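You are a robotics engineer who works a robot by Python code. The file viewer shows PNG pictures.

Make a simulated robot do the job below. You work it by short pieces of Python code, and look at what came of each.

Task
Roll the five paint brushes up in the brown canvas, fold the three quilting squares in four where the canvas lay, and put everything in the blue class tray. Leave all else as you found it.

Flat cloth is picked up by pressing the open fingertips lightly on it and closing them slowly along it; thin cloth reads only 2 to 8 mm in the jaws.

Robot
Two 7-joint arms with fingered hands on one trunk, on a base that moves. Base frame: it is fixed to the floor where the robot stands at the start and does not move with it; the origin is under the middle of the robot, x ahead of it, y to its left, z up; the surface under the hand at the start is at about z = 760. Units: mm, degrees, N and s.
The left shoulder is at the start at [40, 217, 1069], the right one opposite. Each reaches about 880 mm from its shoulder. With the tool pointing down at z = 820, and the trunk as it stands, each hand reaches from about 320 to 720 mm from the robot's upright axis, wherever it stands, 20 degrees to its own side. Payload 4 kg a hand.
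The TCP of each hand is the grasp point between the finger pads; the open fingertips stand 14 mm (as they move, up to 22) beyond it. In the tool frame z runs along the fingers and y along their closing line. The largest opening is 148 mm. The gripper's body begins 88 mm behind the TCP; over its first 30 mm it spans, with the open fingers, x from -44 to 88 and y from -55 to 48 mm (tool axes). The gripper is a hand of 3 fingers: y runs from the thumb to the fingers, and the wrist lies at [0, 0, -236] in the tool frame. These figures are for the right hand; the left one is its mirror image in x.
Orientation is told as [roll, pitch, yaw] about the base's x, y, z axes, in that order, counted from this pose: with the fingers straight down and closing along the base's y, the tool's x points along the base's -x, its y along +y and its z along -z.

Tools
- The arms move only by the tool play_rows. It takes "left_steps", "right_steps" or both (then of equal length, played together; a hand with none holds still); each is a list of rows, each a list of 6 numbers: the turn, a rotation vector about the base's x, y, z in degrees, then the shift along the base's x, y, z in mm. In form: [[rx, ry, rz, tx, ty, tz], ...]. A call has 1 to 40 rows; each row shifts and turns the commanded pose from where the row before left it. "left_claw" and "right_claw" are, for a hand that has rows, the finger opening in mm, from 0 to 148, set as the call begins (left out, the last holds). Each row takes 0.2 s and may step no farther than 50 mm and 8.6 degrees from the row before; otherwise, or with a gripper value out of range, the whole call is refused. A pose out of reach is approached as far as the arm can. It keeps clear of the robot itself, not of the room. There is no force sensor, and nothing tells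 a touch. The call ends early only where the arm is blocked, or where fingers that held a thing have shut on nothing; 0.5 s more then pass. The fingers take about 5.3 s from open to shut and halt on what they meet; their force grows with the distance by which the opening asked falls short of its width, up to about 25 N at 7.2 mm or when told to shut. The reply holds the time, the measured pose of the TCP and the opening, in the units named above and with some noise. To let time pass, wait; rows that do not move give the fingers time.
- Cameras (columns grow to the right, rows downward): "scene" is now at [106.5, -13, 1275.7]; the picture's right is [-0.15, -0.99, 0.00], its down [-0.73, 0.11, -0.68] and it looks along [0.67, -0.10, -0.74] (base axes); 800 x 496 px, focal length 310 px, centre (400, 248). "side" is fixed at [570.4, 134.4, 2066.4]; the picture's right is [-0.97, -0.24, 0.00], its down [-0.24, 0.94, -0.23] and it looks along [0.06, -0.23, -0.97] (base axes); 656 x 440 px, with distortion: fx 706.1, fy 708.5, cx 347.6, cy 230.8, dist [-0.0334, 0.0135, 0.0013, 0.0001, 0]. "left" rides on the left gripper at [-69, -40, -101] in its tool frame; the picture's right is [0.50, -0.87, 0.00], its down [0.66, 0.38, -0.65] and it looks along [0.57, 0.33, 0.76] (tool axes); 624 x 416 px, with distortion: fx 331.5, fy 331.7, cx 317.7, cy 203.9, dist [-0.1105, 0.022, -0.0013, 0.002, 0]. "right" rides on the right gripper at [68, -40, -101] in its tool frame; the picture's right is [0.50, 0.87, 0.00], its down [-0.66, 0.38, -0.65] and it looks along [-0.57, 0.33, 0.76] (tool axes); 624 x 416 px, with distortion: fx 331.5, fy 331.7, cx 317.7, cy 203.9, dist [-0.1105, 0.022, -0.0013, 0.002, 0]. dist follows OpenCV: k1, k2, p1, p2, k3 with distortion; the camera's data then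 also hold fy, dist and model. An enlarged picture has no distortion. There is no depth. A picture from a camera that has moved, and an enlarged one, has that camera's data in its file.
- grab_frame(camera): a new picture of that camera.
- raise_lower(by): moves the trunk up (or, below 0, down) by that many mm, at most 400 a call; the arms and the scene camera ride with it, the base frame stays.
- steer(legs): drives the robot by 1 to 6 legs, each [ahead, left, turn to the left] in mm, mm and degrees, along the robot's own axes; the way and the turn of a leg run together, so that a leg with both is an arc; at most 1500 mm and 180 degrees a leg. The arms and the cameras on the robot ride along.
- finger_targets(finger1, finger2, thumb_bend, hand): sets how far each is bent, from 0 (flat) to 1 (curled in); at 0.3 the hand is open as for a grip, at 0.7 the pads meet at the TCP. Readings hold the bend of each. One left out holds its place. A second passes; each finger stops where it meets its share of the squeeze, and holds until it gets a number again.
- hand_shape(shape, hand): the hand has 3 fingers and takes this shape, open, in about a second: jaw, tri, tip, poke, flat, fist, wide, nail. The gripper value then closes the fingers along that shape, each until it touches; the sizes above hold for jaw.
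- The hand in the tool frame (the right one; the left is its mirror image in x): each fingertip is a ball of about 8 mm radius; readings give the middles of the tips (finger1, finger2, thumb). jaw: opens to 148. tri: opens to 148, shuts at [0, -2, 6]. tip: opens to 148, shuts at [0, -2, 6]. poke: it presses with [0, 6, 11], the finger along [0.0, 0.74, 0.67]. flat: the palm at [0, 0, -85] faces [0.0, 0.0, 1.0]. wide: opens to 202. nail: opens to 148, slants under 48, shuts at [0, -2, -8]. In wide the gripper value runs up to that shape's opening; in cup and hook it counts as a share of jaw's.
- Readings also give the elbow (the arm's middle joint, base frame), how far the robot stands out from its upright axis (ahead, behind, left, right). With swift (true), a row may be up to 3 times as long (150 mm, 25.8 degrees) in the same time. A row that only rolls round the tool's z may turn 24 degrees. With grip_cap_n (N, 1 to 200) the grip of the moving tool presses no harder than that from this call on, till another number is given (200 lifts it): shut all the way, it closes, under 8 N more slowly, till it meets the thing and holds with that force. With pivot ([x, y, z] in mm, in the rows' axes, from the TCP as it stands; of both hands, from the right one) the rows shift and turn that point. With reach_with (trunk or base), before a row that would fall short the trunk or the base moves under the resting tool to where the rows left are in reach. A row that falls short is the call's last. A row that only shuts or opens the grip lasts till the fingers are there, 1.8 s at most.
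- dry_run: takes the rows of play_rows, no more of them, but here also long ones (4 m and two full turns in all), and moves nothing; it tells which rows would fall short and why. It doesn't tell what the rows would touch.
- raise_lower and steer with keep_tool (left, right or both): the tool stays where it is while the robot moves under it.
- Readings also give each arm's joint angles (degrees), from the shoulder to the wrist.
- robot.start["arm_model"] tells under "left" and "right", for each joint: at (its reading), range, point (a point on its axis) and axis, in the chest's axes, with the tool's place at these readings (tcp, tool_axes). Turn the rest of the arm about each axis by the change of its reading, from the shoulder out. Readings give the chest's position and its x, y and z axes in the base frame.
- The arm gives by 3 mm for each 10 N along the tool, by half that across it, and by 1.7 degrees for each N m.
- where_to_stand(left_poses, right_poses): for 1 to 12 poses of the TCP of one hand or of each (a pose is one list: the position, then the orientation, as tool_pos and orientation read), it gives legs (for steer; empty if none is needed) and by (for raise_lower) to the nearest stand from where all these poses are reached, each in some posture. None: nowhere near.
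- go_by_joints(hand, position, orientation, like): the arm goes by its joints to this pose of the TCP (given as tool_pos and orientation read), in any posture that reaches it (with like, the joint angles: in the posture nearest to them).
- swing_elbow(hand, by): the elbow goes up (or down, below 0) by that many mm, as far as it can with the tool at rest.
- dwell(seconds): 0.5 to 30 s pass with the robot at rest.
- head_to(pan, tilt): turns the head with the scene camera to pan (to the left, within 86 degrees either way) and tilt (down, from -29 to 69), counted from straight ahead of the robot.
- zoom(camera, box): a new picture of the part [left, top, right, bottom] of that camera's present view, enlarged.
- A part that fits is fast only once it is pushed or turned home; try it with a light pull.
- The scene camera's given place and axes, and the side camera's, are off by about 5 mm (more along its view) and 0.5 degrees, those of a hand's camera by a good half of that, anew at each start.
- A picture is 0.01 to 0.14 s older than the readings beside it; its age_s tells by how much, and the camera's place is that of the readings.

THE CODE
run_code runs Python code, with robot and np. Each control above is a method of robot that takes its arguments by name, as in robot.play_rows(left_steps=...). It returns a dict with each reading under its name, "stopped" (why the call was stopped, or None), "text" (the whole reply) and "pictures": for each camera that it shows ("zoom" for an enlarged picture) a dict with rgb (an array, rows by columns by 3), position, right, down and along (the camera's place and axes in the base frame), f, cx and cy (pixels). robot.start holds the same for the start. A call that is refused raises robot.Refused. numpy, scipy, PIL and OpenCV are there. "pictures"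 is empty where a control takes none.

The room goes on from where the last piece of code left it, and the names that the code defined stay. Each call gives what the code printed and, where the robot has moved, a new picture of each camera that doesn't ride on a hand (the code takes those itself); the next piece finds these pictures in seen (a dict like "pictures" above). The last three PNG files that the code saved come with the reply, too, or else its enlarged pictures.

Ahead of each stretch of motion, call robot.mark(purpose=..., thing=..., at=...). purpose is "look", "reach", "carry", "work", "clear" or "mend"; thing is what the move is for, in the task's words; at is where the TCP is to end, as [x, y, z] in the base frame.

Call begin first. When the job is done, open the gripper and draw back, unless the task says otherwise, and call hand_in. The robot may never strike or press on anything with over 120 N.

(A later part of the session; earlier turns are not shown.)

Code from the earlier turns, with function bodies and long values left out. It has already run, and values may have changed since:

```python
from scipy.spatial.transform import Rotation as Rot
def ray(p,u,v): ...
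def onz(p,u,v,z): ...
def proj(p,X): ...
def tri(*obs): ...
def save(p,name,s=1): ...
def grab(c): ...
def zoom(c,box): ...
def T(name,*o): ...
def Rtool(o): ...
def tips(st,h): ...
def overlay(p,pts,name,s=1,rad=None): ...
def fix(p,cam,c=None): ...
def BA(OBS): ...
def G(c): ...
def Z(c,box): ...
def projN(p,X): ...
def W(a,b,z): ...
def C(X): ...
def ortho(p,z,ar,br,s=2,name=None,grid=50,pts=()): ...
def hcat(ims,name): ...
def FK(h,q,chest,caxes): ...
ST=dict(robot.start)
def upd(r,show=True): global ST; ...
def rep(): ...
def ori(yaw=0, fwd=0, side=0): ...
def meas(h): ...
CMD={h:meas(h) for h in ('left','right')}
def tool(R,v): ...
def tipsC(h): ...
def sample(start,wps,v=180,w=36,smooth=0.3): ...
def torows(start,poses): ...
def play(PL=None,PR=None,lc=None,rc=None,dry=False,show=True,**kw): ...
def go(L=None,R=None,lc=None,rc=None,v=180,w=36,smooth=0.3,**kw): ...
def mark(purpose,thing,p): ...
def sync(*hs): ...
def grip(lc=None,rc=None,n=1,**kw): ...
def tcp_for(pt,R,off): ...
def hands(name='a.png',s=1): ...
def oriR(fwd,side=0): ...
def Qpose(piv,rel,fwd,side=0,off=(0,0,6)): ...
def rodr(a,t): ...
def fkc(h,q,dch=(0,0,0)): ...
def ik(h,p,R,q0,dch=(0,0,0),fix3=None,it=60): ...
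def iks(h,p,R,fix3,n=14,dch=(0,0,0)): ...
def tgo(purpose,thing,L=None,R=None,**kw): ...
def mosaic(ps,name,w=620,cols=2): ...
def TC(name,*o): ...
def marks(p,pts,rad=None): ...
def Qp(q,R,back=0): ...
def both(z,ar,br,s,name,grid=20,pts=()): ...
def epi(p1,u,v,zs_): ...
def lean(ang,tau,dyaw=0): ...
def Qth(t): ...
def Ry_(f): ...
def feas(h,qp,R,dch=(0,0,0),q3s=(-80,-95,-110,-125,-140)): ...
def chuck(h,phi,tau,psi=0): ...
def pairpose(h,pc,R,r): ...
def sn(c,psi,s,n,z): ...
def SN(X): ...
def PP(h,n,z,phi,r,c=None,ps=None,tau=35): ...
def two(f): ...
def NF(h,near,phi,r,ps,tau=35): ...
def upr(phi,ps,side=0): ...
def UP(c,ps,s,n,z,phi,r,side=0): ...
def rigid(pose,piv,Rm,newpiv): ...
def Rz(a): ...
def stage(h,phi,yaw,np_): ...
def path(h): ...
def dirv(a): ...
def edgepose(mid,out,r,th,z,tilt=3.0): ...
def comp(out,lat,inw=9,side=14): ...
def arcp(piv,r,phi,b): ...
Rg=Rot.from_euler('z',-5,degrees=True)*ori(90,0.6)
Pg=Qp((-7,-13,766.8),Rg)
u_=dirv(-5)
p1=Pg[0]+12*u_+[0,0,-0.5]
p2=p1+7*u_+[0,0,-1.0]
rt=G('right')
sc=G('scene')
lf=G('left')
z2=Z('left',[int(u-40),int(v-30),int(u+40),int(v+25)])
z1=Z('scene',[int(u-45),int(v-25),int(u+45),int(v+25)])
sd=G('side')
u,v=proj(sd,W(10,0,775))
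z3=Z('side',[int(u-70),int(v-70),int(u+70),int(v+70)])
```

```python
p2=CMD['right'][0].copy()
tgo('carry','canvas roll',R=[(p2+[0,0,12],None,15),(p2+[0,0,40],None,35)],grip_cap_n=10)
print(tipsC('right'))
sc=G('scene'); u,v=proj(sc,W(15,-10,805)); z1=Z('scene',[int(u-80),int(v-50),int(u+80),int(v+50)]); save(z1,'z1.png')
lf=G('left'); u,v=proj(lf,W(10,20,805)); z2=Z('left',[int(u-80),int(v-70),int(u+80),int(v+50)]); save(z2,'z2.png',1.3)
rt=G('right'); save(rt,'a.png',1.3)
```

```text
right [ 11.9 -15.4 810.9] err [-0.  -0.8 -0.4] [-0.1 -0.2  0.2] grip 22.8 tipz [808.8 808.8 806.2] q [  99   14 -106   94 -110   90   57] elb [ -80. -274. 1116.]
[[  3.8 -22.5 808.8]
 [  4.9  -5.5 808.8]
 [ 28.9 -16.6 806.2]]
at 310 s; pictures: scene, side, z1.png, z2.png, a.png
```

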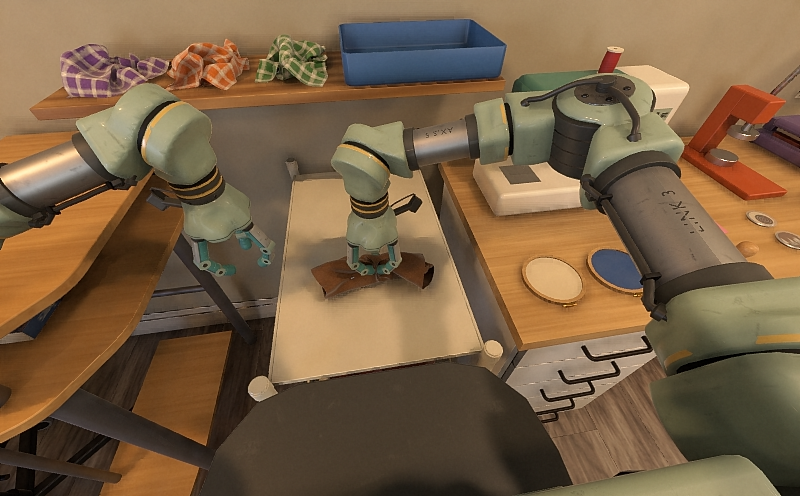

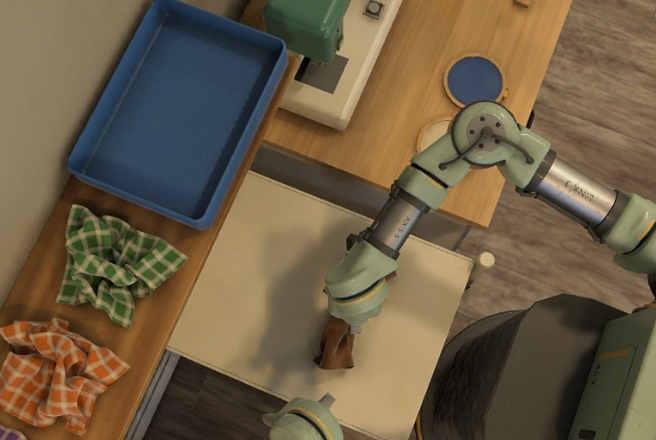

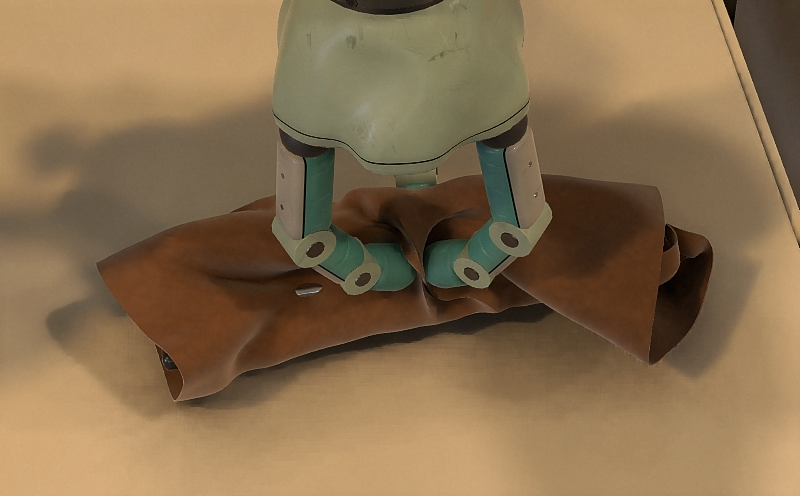

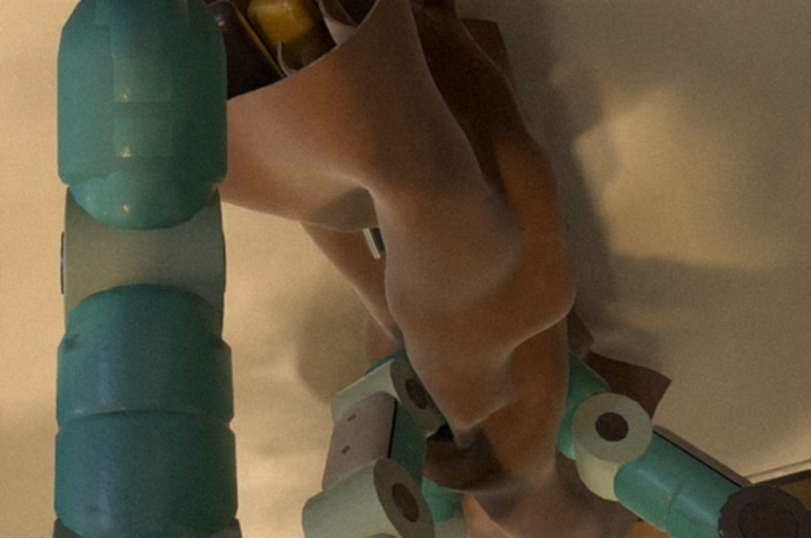

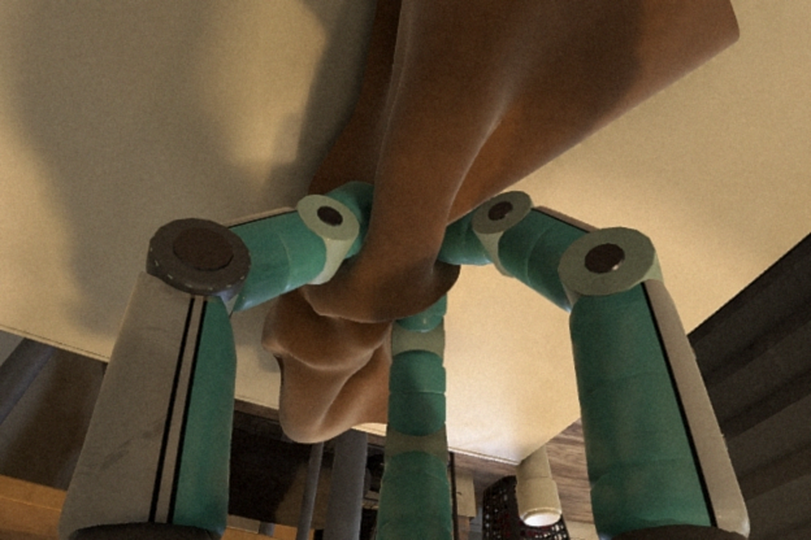

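```python
u,v=proj(lf,W(0,85,785)); z2=Z('left',[int(u-60),int(v-45),int(u+60),int(v+45)]); save(z2,'z2.png',1.4)
sd=G('side'); u,v=proj(sd,W(10,0,790)); z3=Z('side',[int(u-70),int(v-70),int(u+70),int(v+70)]); save(z3,'z3.png',1.4)
u,v=proj(sc,W(0,70,790)); z1=Z('scene',[int(u-35),int(v-22),int(u+35),int(v+22)]); save(z1,'z1.png',1.2)
```

```text
at 314 s; pictures: z2.png, z3.png, z1.png
```

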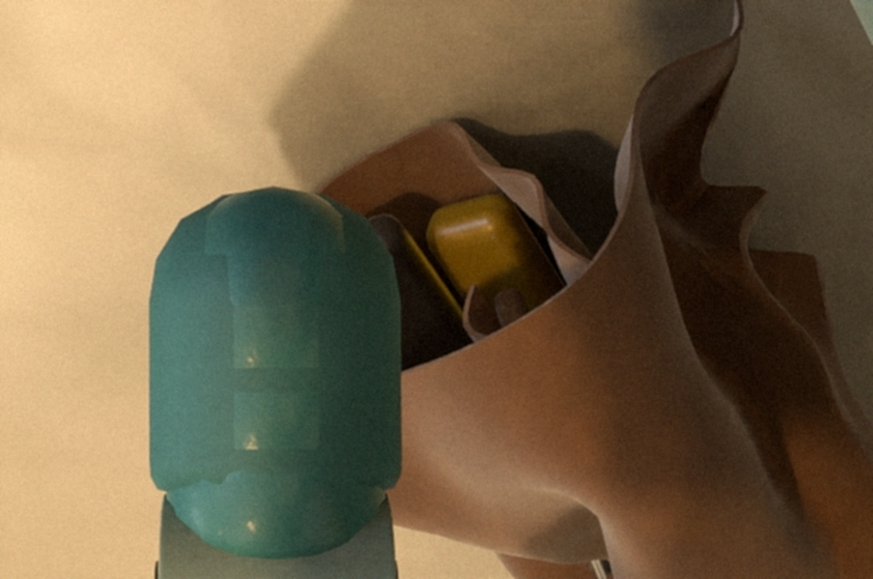

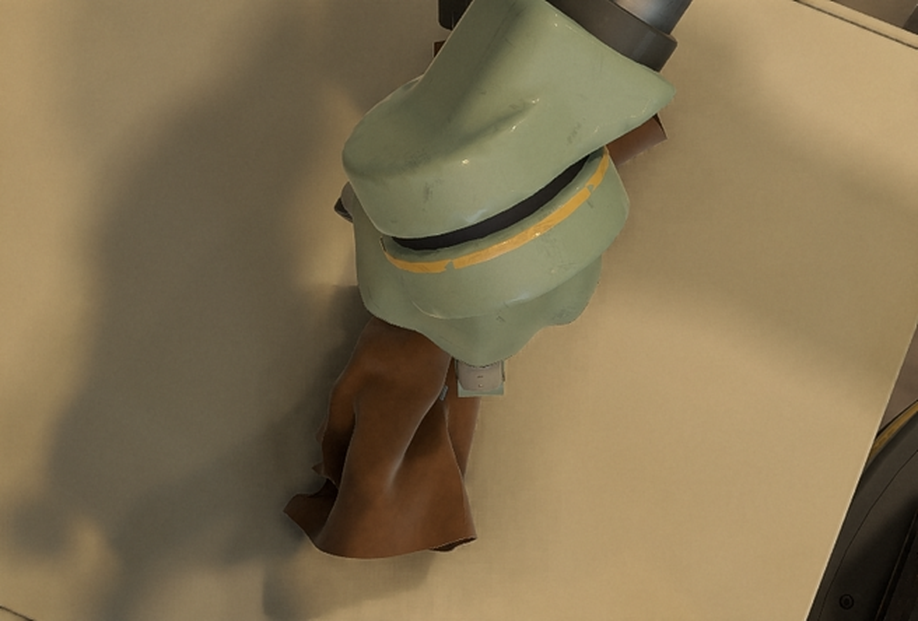

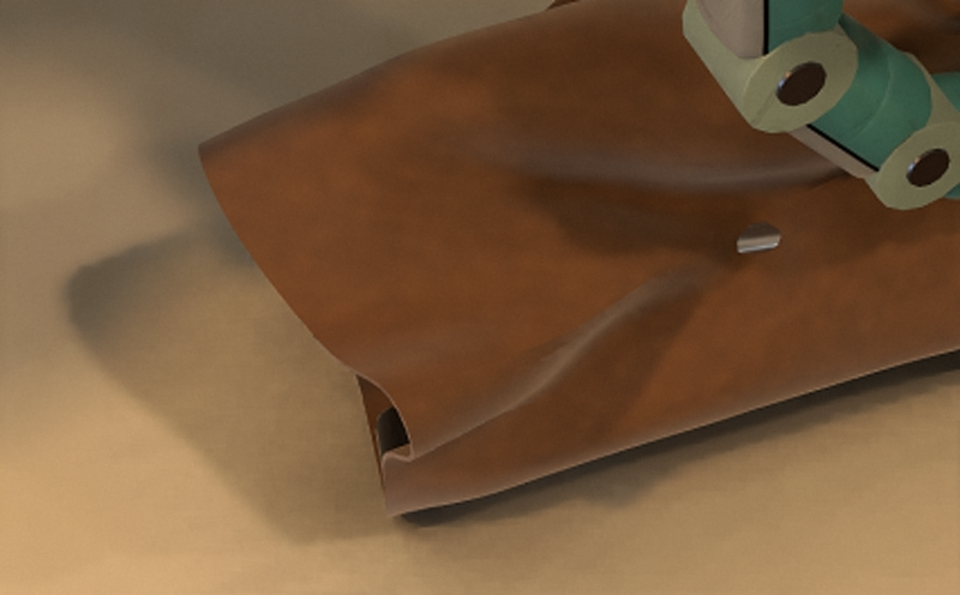

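```python
TC('ferrule',(z1,757/1.2,240/1.2),(z3,443/1.4,394/1.4))
TC('near corner',(z1,392/1.2,516/1.2),(z3,474/1.4,541/1.4))
print('yellow',[C(onz(z2,468/1.4,225/1.4,z)).round() for z in (768,775,785)])
print('bottom edge',[C(onz(z2,455/1.4,122/1.4,z)).round() for z in (762,770)])
TC('tail top',(z1,200/1.2,150/1.2),(z2,612/1.4,228/1.4))
u,v=proj(sc,W(0,-95,790)); z4=Z('scene',[int(u-35),int(v-24),int(u+35),int(v+20)]); save(z4,'z4.png',1.2)
for c in ('right',):
    z5=Z('right',[150,0,500,230]); save(z5,'z5.png',1.3)
def ortho_side(): pass
both(770,(-100,130),(-190,190),2.5,'top.png',grid=20)
```

```text
ferrule [  4.1  32.  791.3] [0.4, 0.4]
near corner [-30.7  82.7 784.5] [1.9, 1.9]
yellow [array([  5.,  79., 768.]), array([  6.,  85., 775.]), array([  7.,  95., 785.])]
bottom edge [array([  8.,  92., 762.]), array([  9.,  99., 770.])]
tail top [ 22.8 108.2 805.6] [1.6, 1.6]
at 322 s; pictures: z4.png, z5.png, top.png
```

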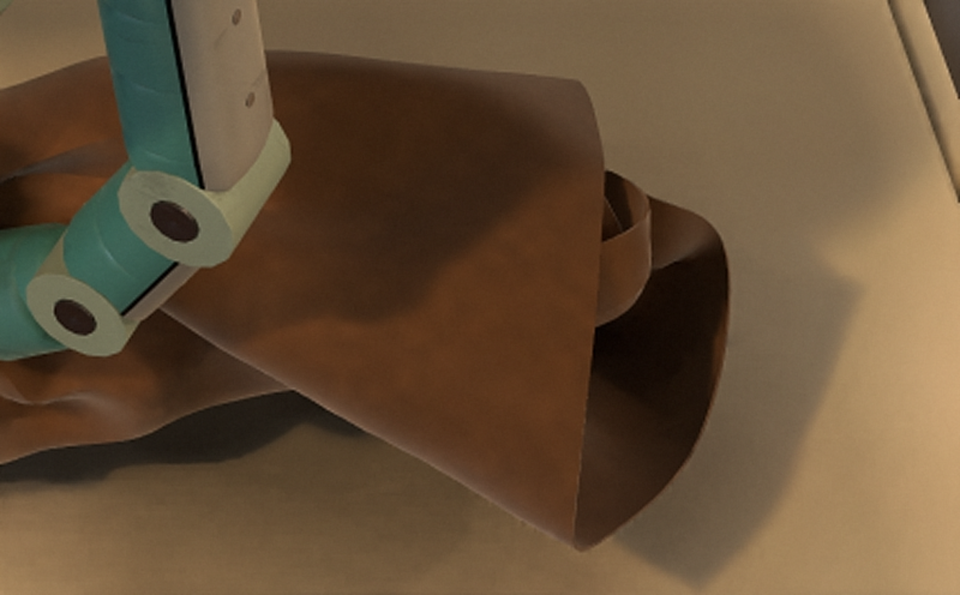

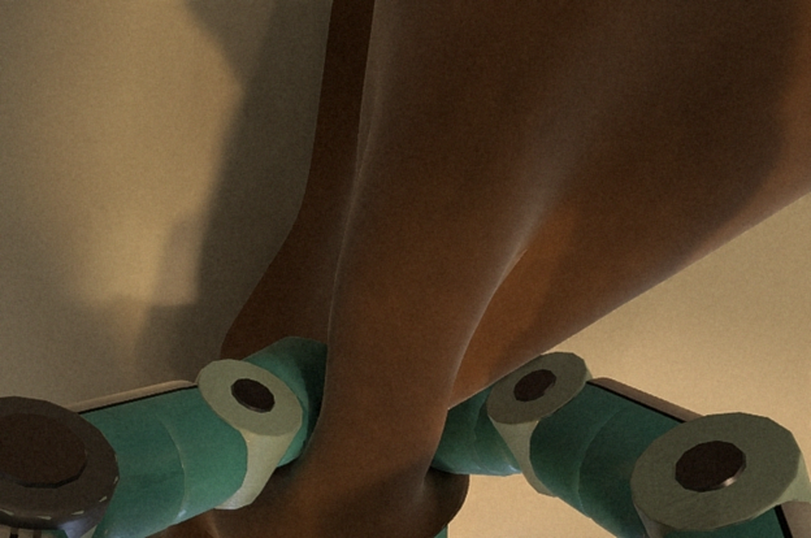

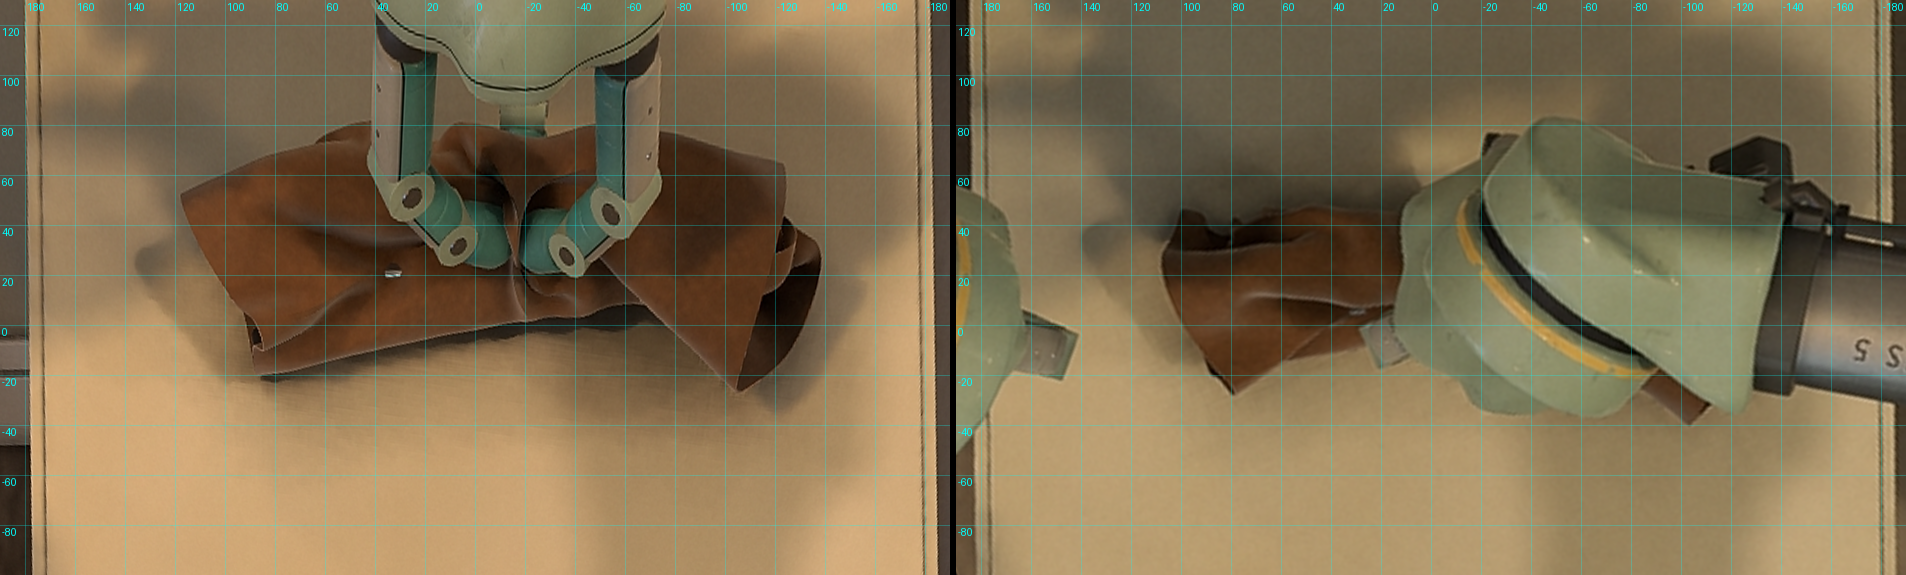

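```python
p=CMD['right'][0].copy()
tgo('mend','canvas roll',R=[(p+[0,0,-19],None,30)])
print(tipsC('right'))
p=CMD['right'][0].copy()
tgo('mend','canvas roll',R=[('wait',1.2),(p+[4,0,6],None,15),(p+[8,0,48],None,60)],rc=72)
print(tipsC('right'))
sc=G('scene'); u,v=proj(sc,W(15,-10,790)); z1=Z('scene',[int(u-80),int(v-50),int(u+80),int(v+50)]); save(z1,'z1.png')
hands()
both(775,(-100,130),(-190,190),2.5,'top.png',grid=20)
```

```text
right [ 11.7 -14.6 793.6] err [-0.1  0.   1.3] [-0.  -0.2  0.2] grip 15.3 tipz [790.1 790.5 787.2] q [  97   14 -107   94 -111   88   58] elb [ -78. -273. 1104.]
[[  4.1 -22.4 790.1]
 [  5.6  -6.1 790.5]
 [ 28.  -16.  787.2]]
right [ 19.5 -14.8 840.5] err [-0.4 -0.2  0.2] [-0.1 -0.2  0.2] grip 71.2 tipz [834.8 834.6 835.2] q [ 102   14 -105   92 -108   92   54] elb [ -83. -272. 1135.]
[[ -5.8 -50.6 834.8]
 [  1.4  24.7 834.6]
 [ 63.9 -18.8 835.2]]
at 330 s; pictures: scene, side, z1.png, a.png, top.png
```

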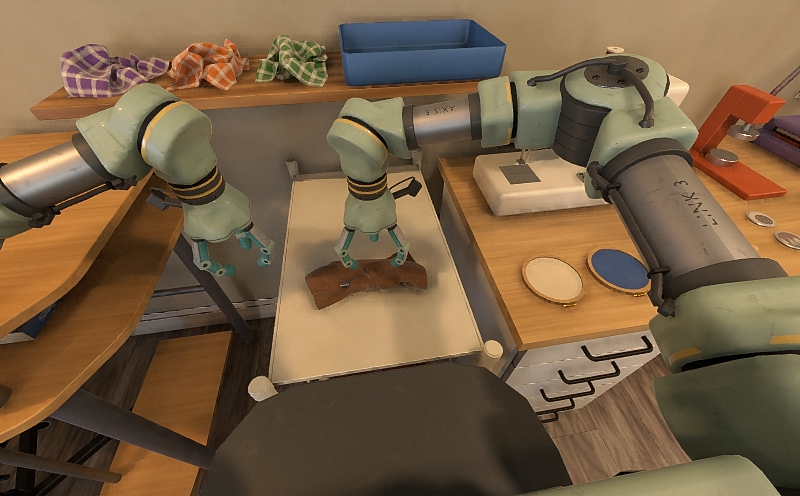

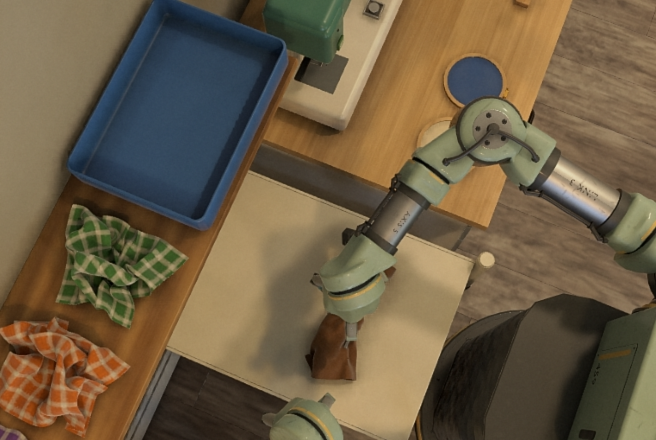

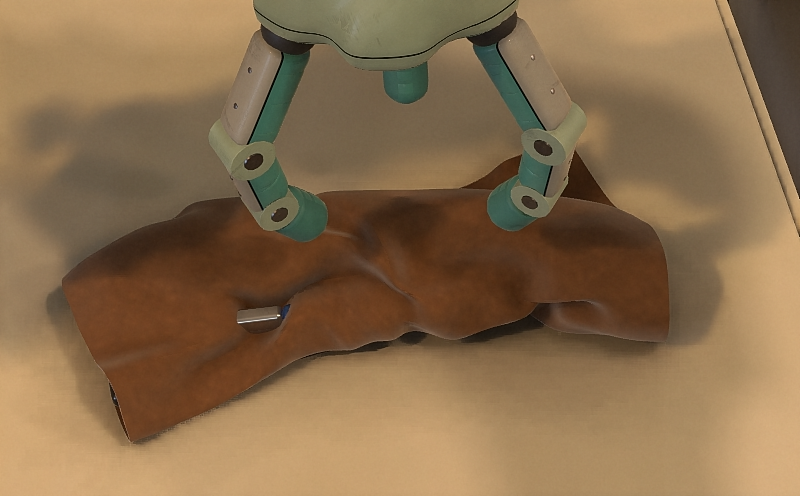

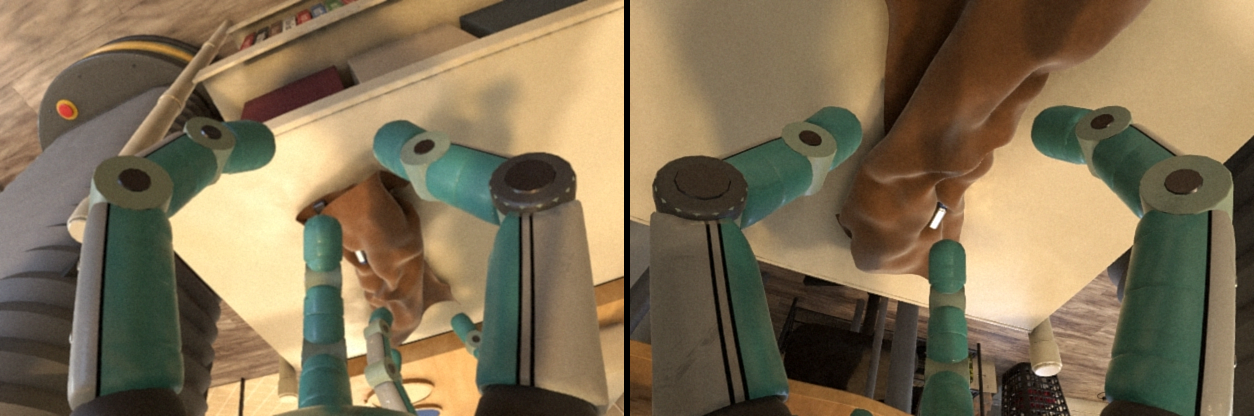

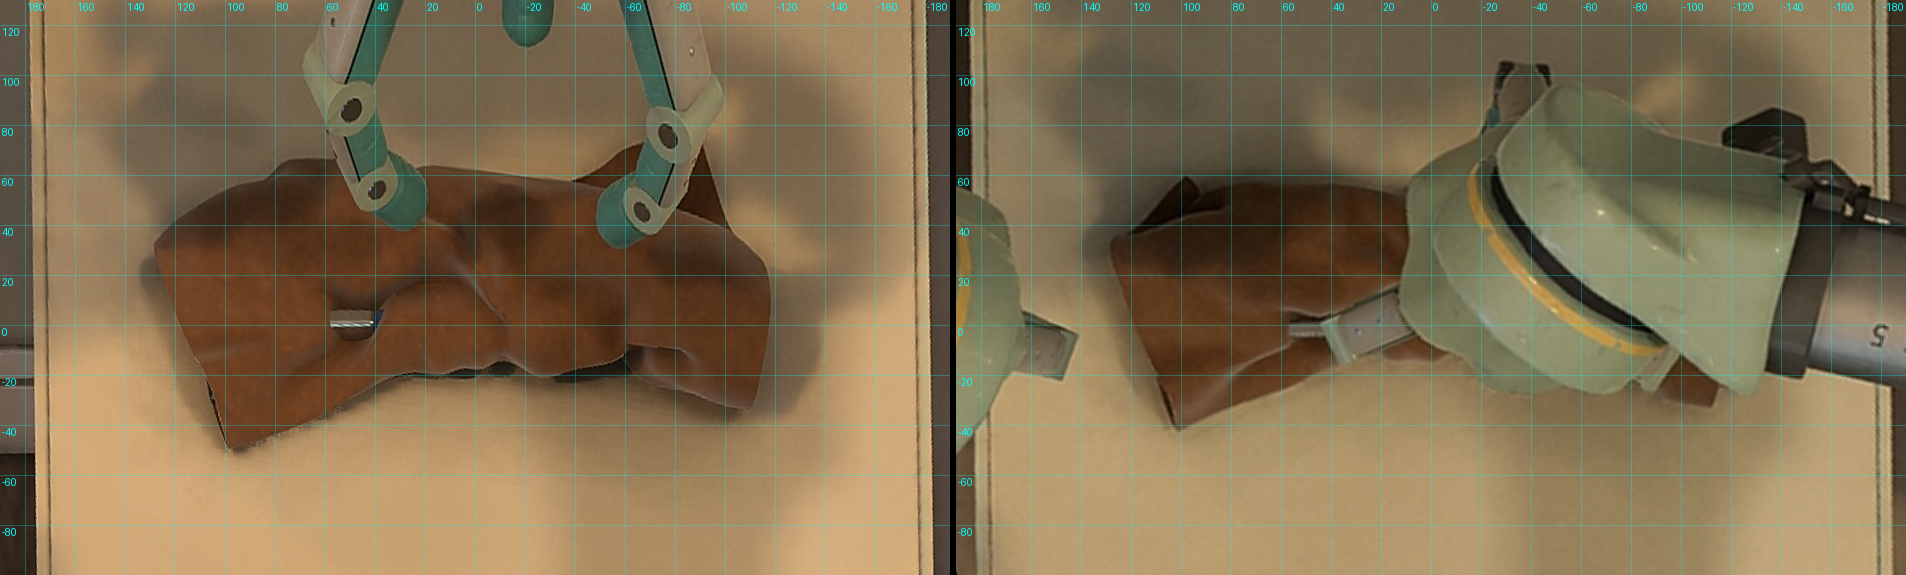

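```python
rt=G('right'); lf=G('left'); sd=G('side')
save(rt,'a.png',1.6)
u,v=proj(lf,W(20,70,775)); z2=Z('left',[int(u-70),int(v-50),int(u+70),int(v+60)]); save(z2,'z2.png',1.4)
u,v=proj(sd,W(20,10,775)); z3=Z('side',[int(u-75),int(v-75),int(u+75),int(v+70)]); save(z3,'z3.png',1.5)
print(C(rt['position']),C(lf['position']))
```

```text
[ 52.6 -84.6 939.8] [ 26.1 280.1 982.4]
at 330 s; pictures: a.png, z2.png, z3.png
```

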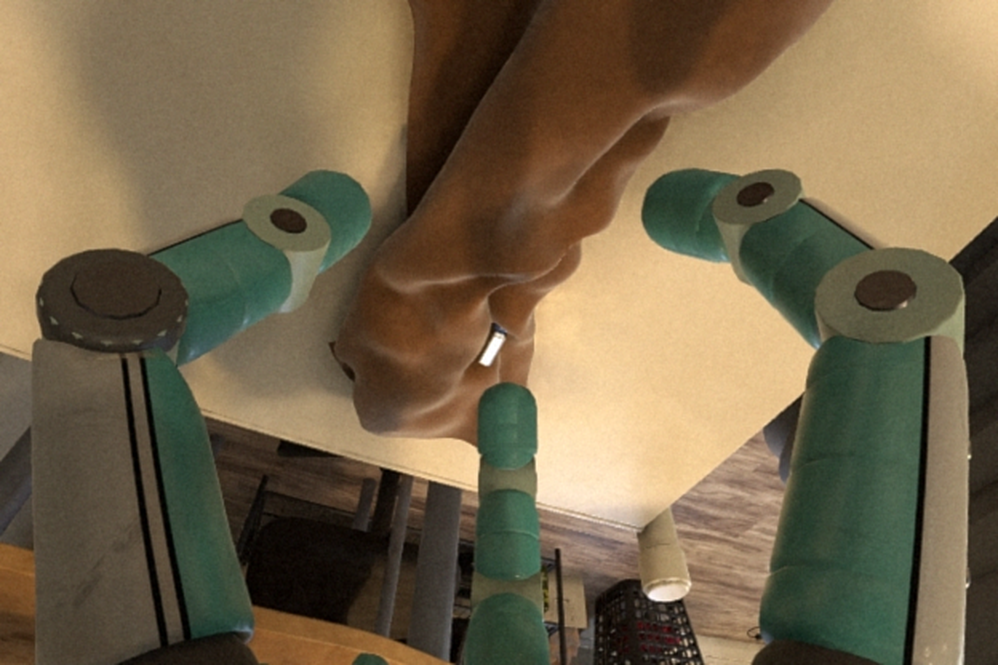

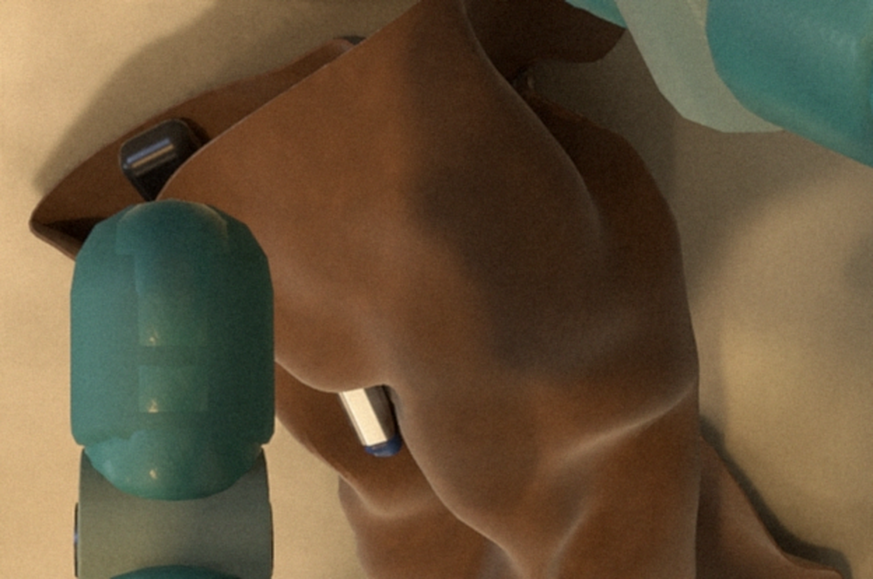

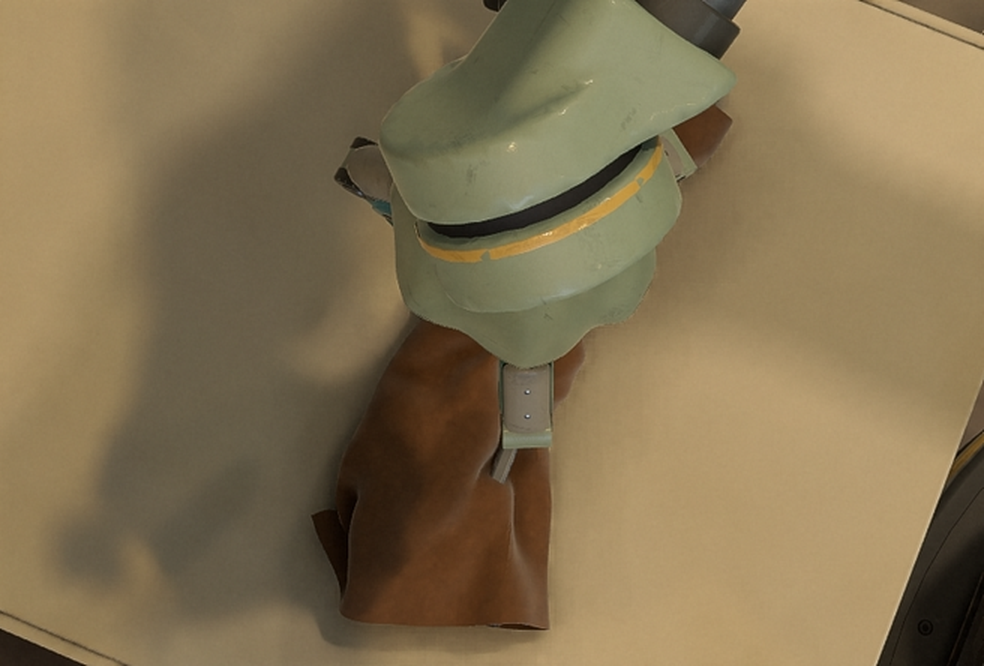

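```python
PR=edgepose((61.5,-60.5),20,29,20,767.3)
tgo('mend','brown canvas',L=[((55,135,850),ori(95,3),70)],R=[(PR[0]+[3,0,58],PR[1],40)],lc=40,rc=42,grip_cap_n=200)
lf=G('left'); rt=G('right'); sc=G('scene'); sd=G('side')
hands(s=1.4)
a=ortho(rt,762,(0,130),(-150,10),5,'o.png',grid=10)
u,v=proj(lf,W(40,100,775)); z2=Z('left',[int(u-90),int(v-70),int(u+90),int(v+60)]); save(z2,'z2.png',1.4)
```

```text
left [ 54.  133.3 849.5] err [-1.  -1.7 -0.5] [-0.4  0.2  0.1] grip 40.0 tipz [841.8 843.  845. ] q [  87   29  -82   95 -134  117   30] elb [-107.  372. 1056.]
right [ 77.4 -56.6 831.7] err [-0.4 -0.9 -0.4] [-0.2 -0.2  0.1] grip 41.3 tipz [825.5 824.9 827.2] q [ 101   16 -109   84 -106   88   19] elb [ -86. -291. 1131.]
at 333 s; pictures: scene, side, a.png, o.png, z2.png
```

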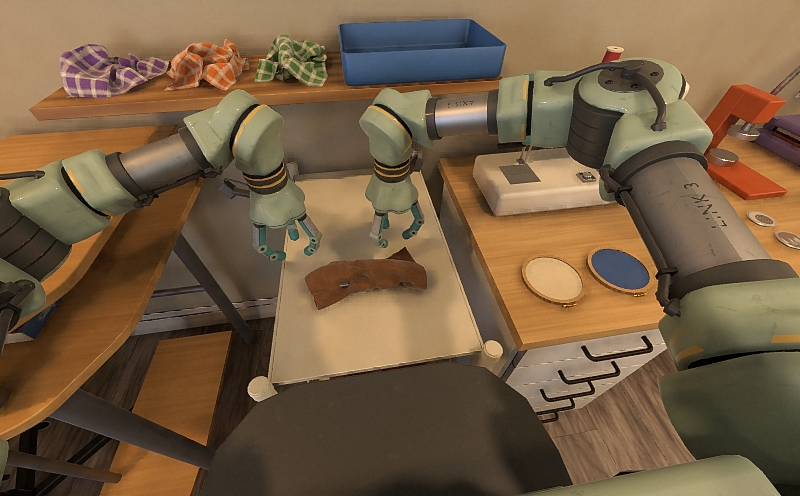

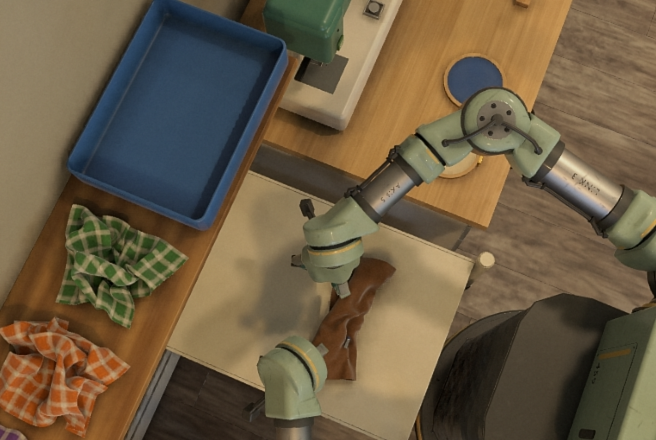

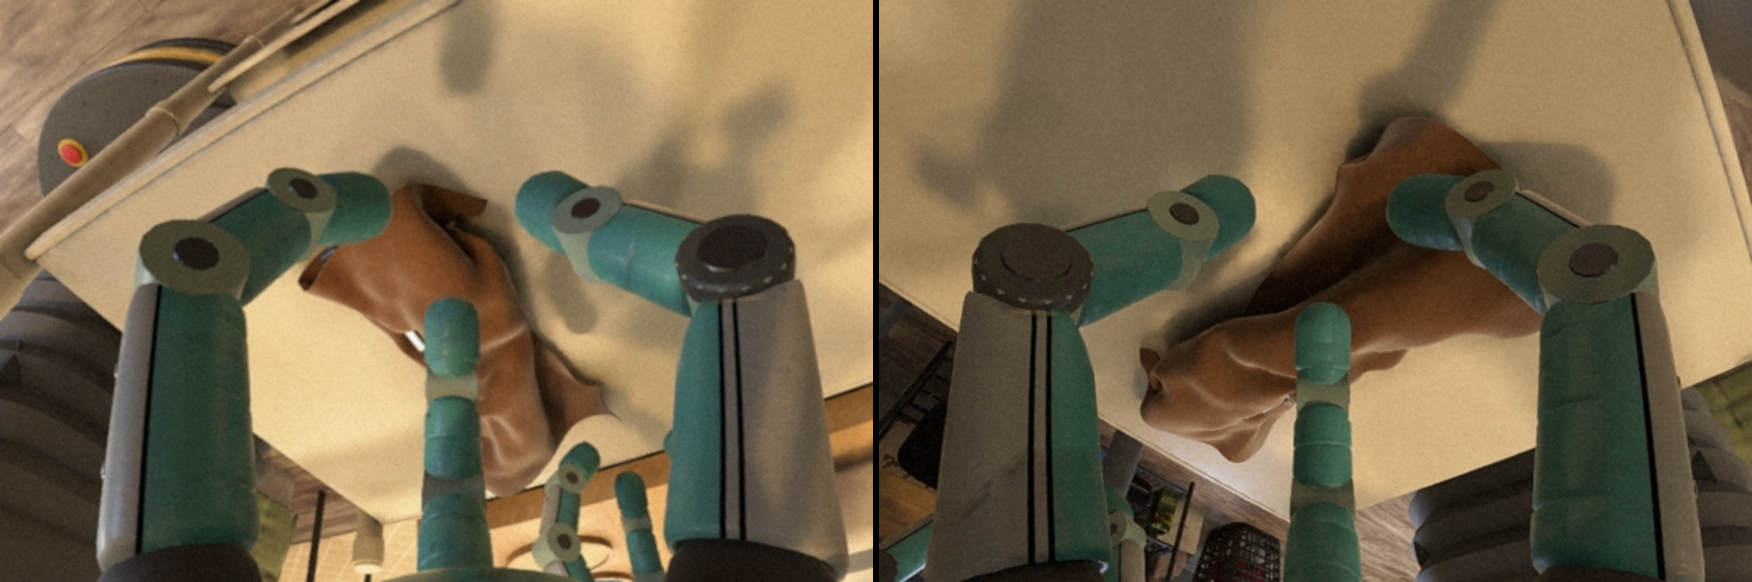

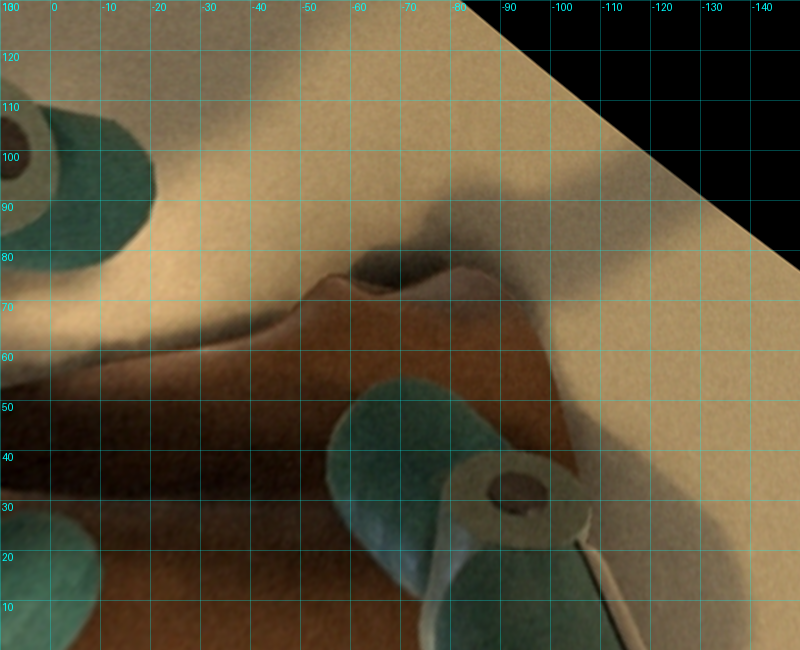

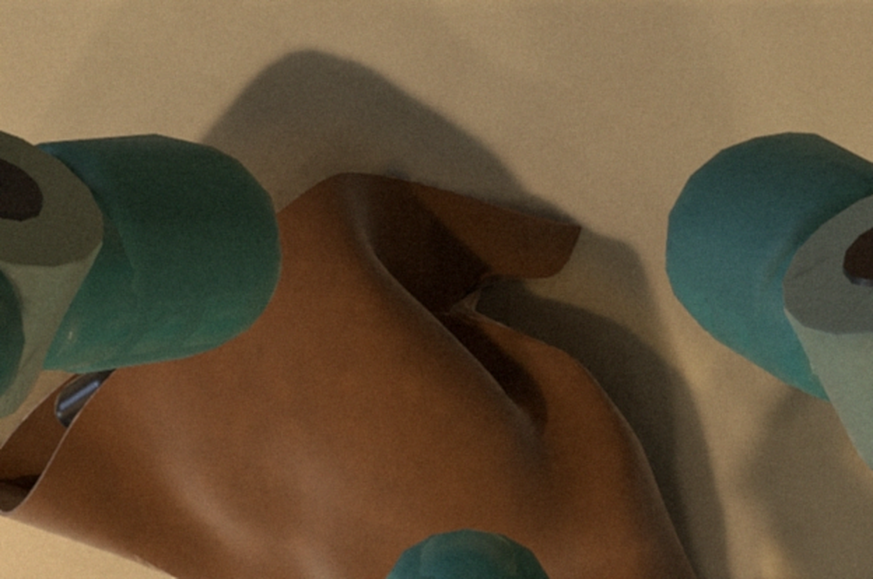

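```python
u,v=proj(sc,W(65,-70,770)); s1=Z('scene',[int(u-30),int(v-20),int(u+30),int(v+20)]); save(s1,'s1.png')
u,v=proj(lf,W(65,-70,770)); l1=Z('left',[int(u-35),int(v-25),int(u+35),int(v+25)]); save(l1,'l1.png',1.3)
u,v=proj(rt,W(40,100,775)); r1=Z('right',[int(u-35),int(v-25),int(u+35),int(v+25)]); save(r1,'r1.png',1.3)
TC('left corner',(z2,582/1.4,227/1.4),(z3,312/1.5,514/1.5))
TC('crest',(z2,340/1.4,175/1.4),(z3,342/1.5,612/1.5))
```

```text
left corner [ 61.4  96.8 761. ] [0.8, 0.8]
crest [ 35.3 126.3 772.4] [1.8, 1.8]
at 333 s; pictures: s1.png, l1.png, r1.png
```

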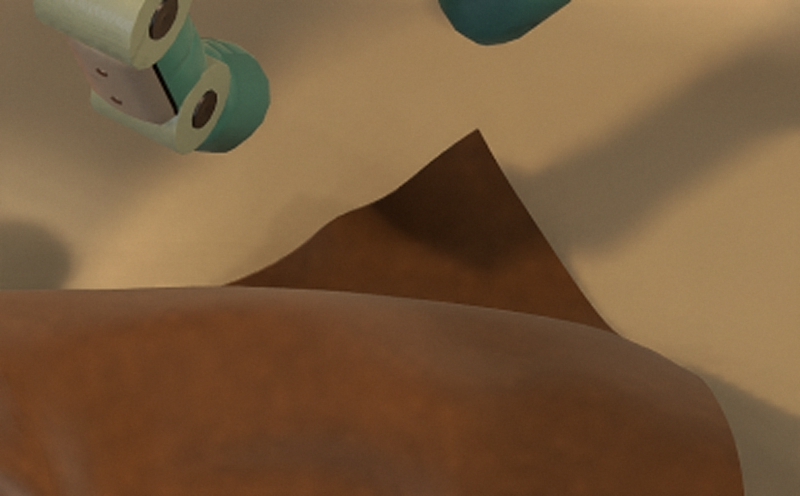

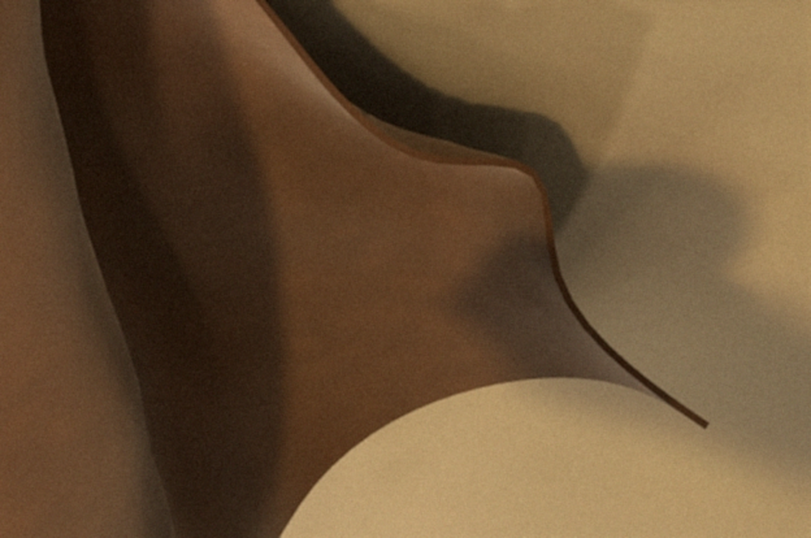

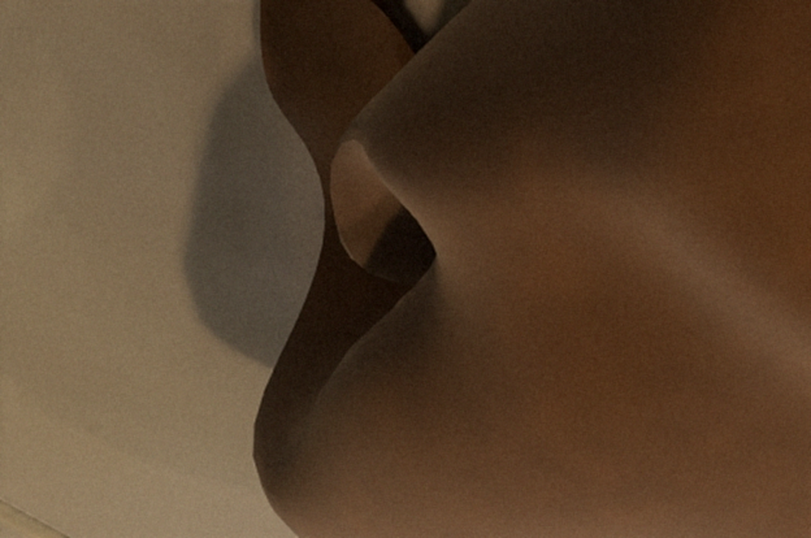

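```python
TC('r corner',(s1,478,129),(l1,707/1.3,426/1.3))
TC('bump',(s1,338,216),(l1,530/1.3,172/1.3))
TC('r edge',(s1,545,232),(l1,520/1.3,379/1.3))
TC('r edge2',(s1,590,297),(l1,400/1.3,412/1.3))
TC('dip',(s1,385,197),(l1,556/1.3,270/1.3))
for u,v in [(582,227),(560,272),(485,278),(480,200),(400,178),(340,175),(290,205),(370,240),(440,315),(580,355),(640,450)]:
    print((u,v),[C(onz(z2,u/1.4,v/1.4,z)).round() for z in (762,775,790)])
```

```text
r corner [ 83.6 -87.  781. ] [1.5, 1.5]
bump [ 77.5 -60.9 768.4] [1.2, 1.2]
r edge [ 69.7 -96.8 766.2] [0.6, 0.6]
r edge2 [  57.3 -102.9  762.2] [0.9, 0.9]
dip [ 76.5 -69.3 773.2] [1.2, 1.2]
(582, 227) [array([ 62.,  97., 762.]), array([ 64., 105., 775.]), array([ 65., 113., 790.])]
(560, 272) [array([ 56.,  91., 762.]), array([ 58.,  99., 775.]), array([ 60., 108., 790.])]
(485, 278) [array([ 46.,  96., 762.]), array([ 48., 103., 775.]), array([ 51., 112., 790.])]
(480, 200) [array([ 51., 108., 762.]), array([ 53., 115., 775.]), array([ 55., 122., 790.])]
(400, 178) [array([ 42., 116., 762.]), array([ 44., 122., 775.]), array([ 47., 130., 790.])]
(340, 175) [array([ 34., 121., 762.]), array([ 37., 126., 775.]), array([ 41., 133., 790.])]
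(290, 205) [array([ 25., 119., 762.]), array([ 29., 125., 775.]), array([ 34., 132., 790.])]
(370, 240) [array([ 33., 109., 762.]), array([ 36., 116., 775.]), array([ 40., 124., 790.])]
(440, 315) [array([ 37.,  93., 762.]), array([ 40., 100., 775.]), array([ 43., 109., 790.])]
(580, 355) [array([ 54.,  76., 762.]), array([ 55.,  85., 775.]), array([ 58.,  95., 790.])]
(640, 450) [array([ 55.,  53., 762.]), array([ 57.,  64., 775.]), array([ 59.,  76., 790.])]
at 333 s; pictures: none, as the robot has not moved
```

```python
PR=Qp((73.5,-80,767.5),ori(80,0.5))
PL=edgepose((39,109.5),61,23,61,768.5,tilt=2)
print(PL[0])
tgo('mend','brown canvas',L=[(PL[0]+[0,0,35],PL[1],40),(PL[0]+[0,0,8],None,40),(PL[0],None,16)],R=[(PR[0]+[0,0,35],PR[1],16),(PR[0]+[0,0,8],None,40),(PR[0],None,16)],lc=30,rc=31,w=40)
print(tipsC('left'),tipsC('right'))
hands(s=1.4)
```

```text
[ 44.5 119.4 774.9]
left [ 43.2 117.7 776.3] err [-1.3 -1.7  1.4] [-0.2 -0.1  0.1] grip 29.9 tipz [770.1 769.8 770.9] q [  77   26  -80   93 -143  118   87] elb [-107.  352.  998.]
right [ 72.8 -81.1 774.9] err [-0.7 -1.1  1.4] [0.1 0.1 0.2] grip 30.2 tipz [768.8 769.3 769.2] q [  94   19 -109   82 -109   87   47] elb [ -84. -305. 1089.]
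[[ 21.  117.4 770.1]
 [ 55.5  98.7 769.8]
 [ 54.6 137.1 770.9]] [[ 58.6 -98.2 768.8]
 [ 65.1 -60.1 769.3]
 [ 95.8 -84.9 769.2]]
at 337 s; pictures: scene, side, a.png
```

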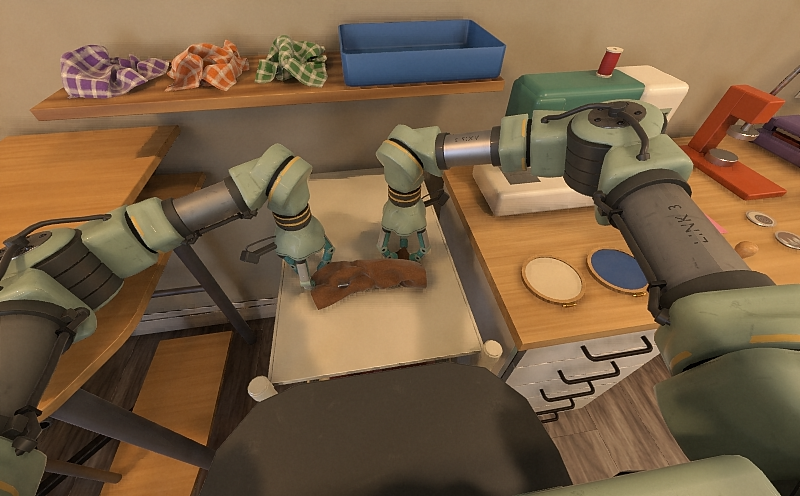

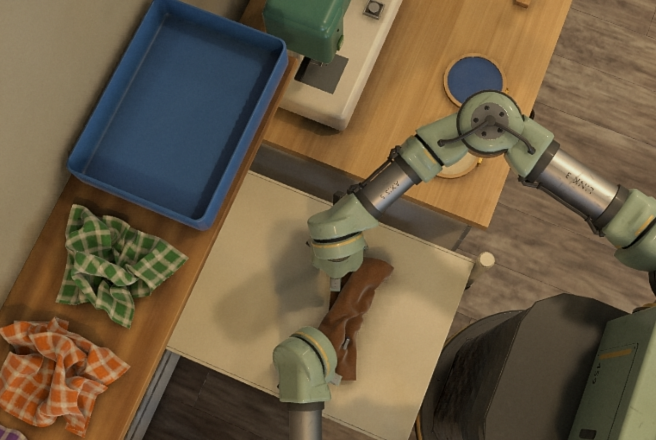

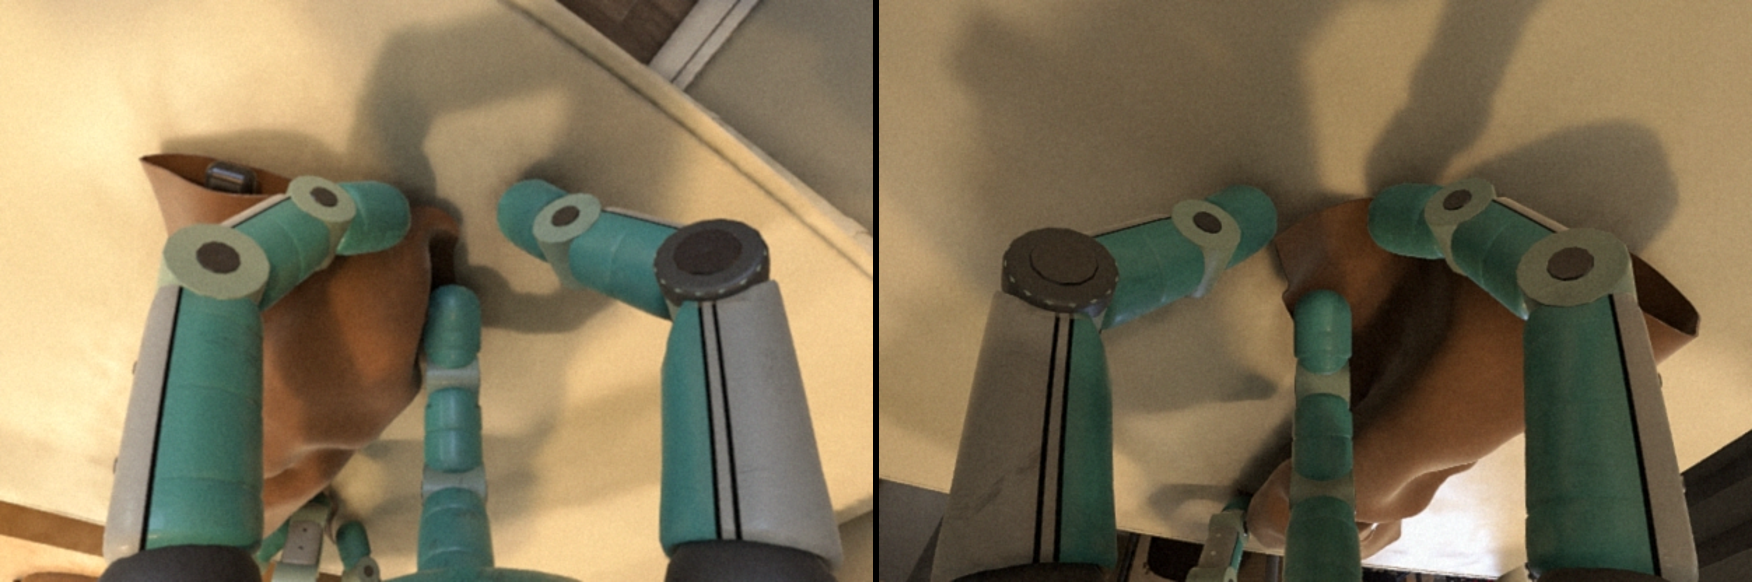

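```python
pl=CMD['left'][0].copy(); pr=CMD['right'][0].copy()
tgo('mend','brown canvas',L=[('wait',1.5),(pl+[0,0,8],None,25),(pl+[-10,-2,42],None,55)],R=[('wait',1.5),(pr+[0,0,8],None,25),(pr+[-10,0,48],None,64)],lc=0,rc=0)
hands(s=1.4)
sc=G('scene'); u,v=proj(sc,W(25,10,790)); z1=Z('scene',[int(u-90),int(v-55),int(u+90),int(v+55)]); save(z1,'z1.png',1.2)
```

```text
left [ 33.7 116.1 816.7] err [-0.8 -1.3 -0.2] [-0.1 -0.2  0.1] grip 0.0 tipz [811.5 810.7 810. ] q [  81   27  -79   97 -141  122   88] elb [-104.  356. 1024.]
right [ 62.9 -80.9 821.7] err [-0.5 -0.9  0.2] [0.1 0.1 0.2] grip 0.0 tipz [815.4 815.4 814.2] q [ 100   20 -108   87 -107   91   47] elb [ -89. -313. 1121.]
at 344 s; pictures: scene, side, a.png, z1.png
```

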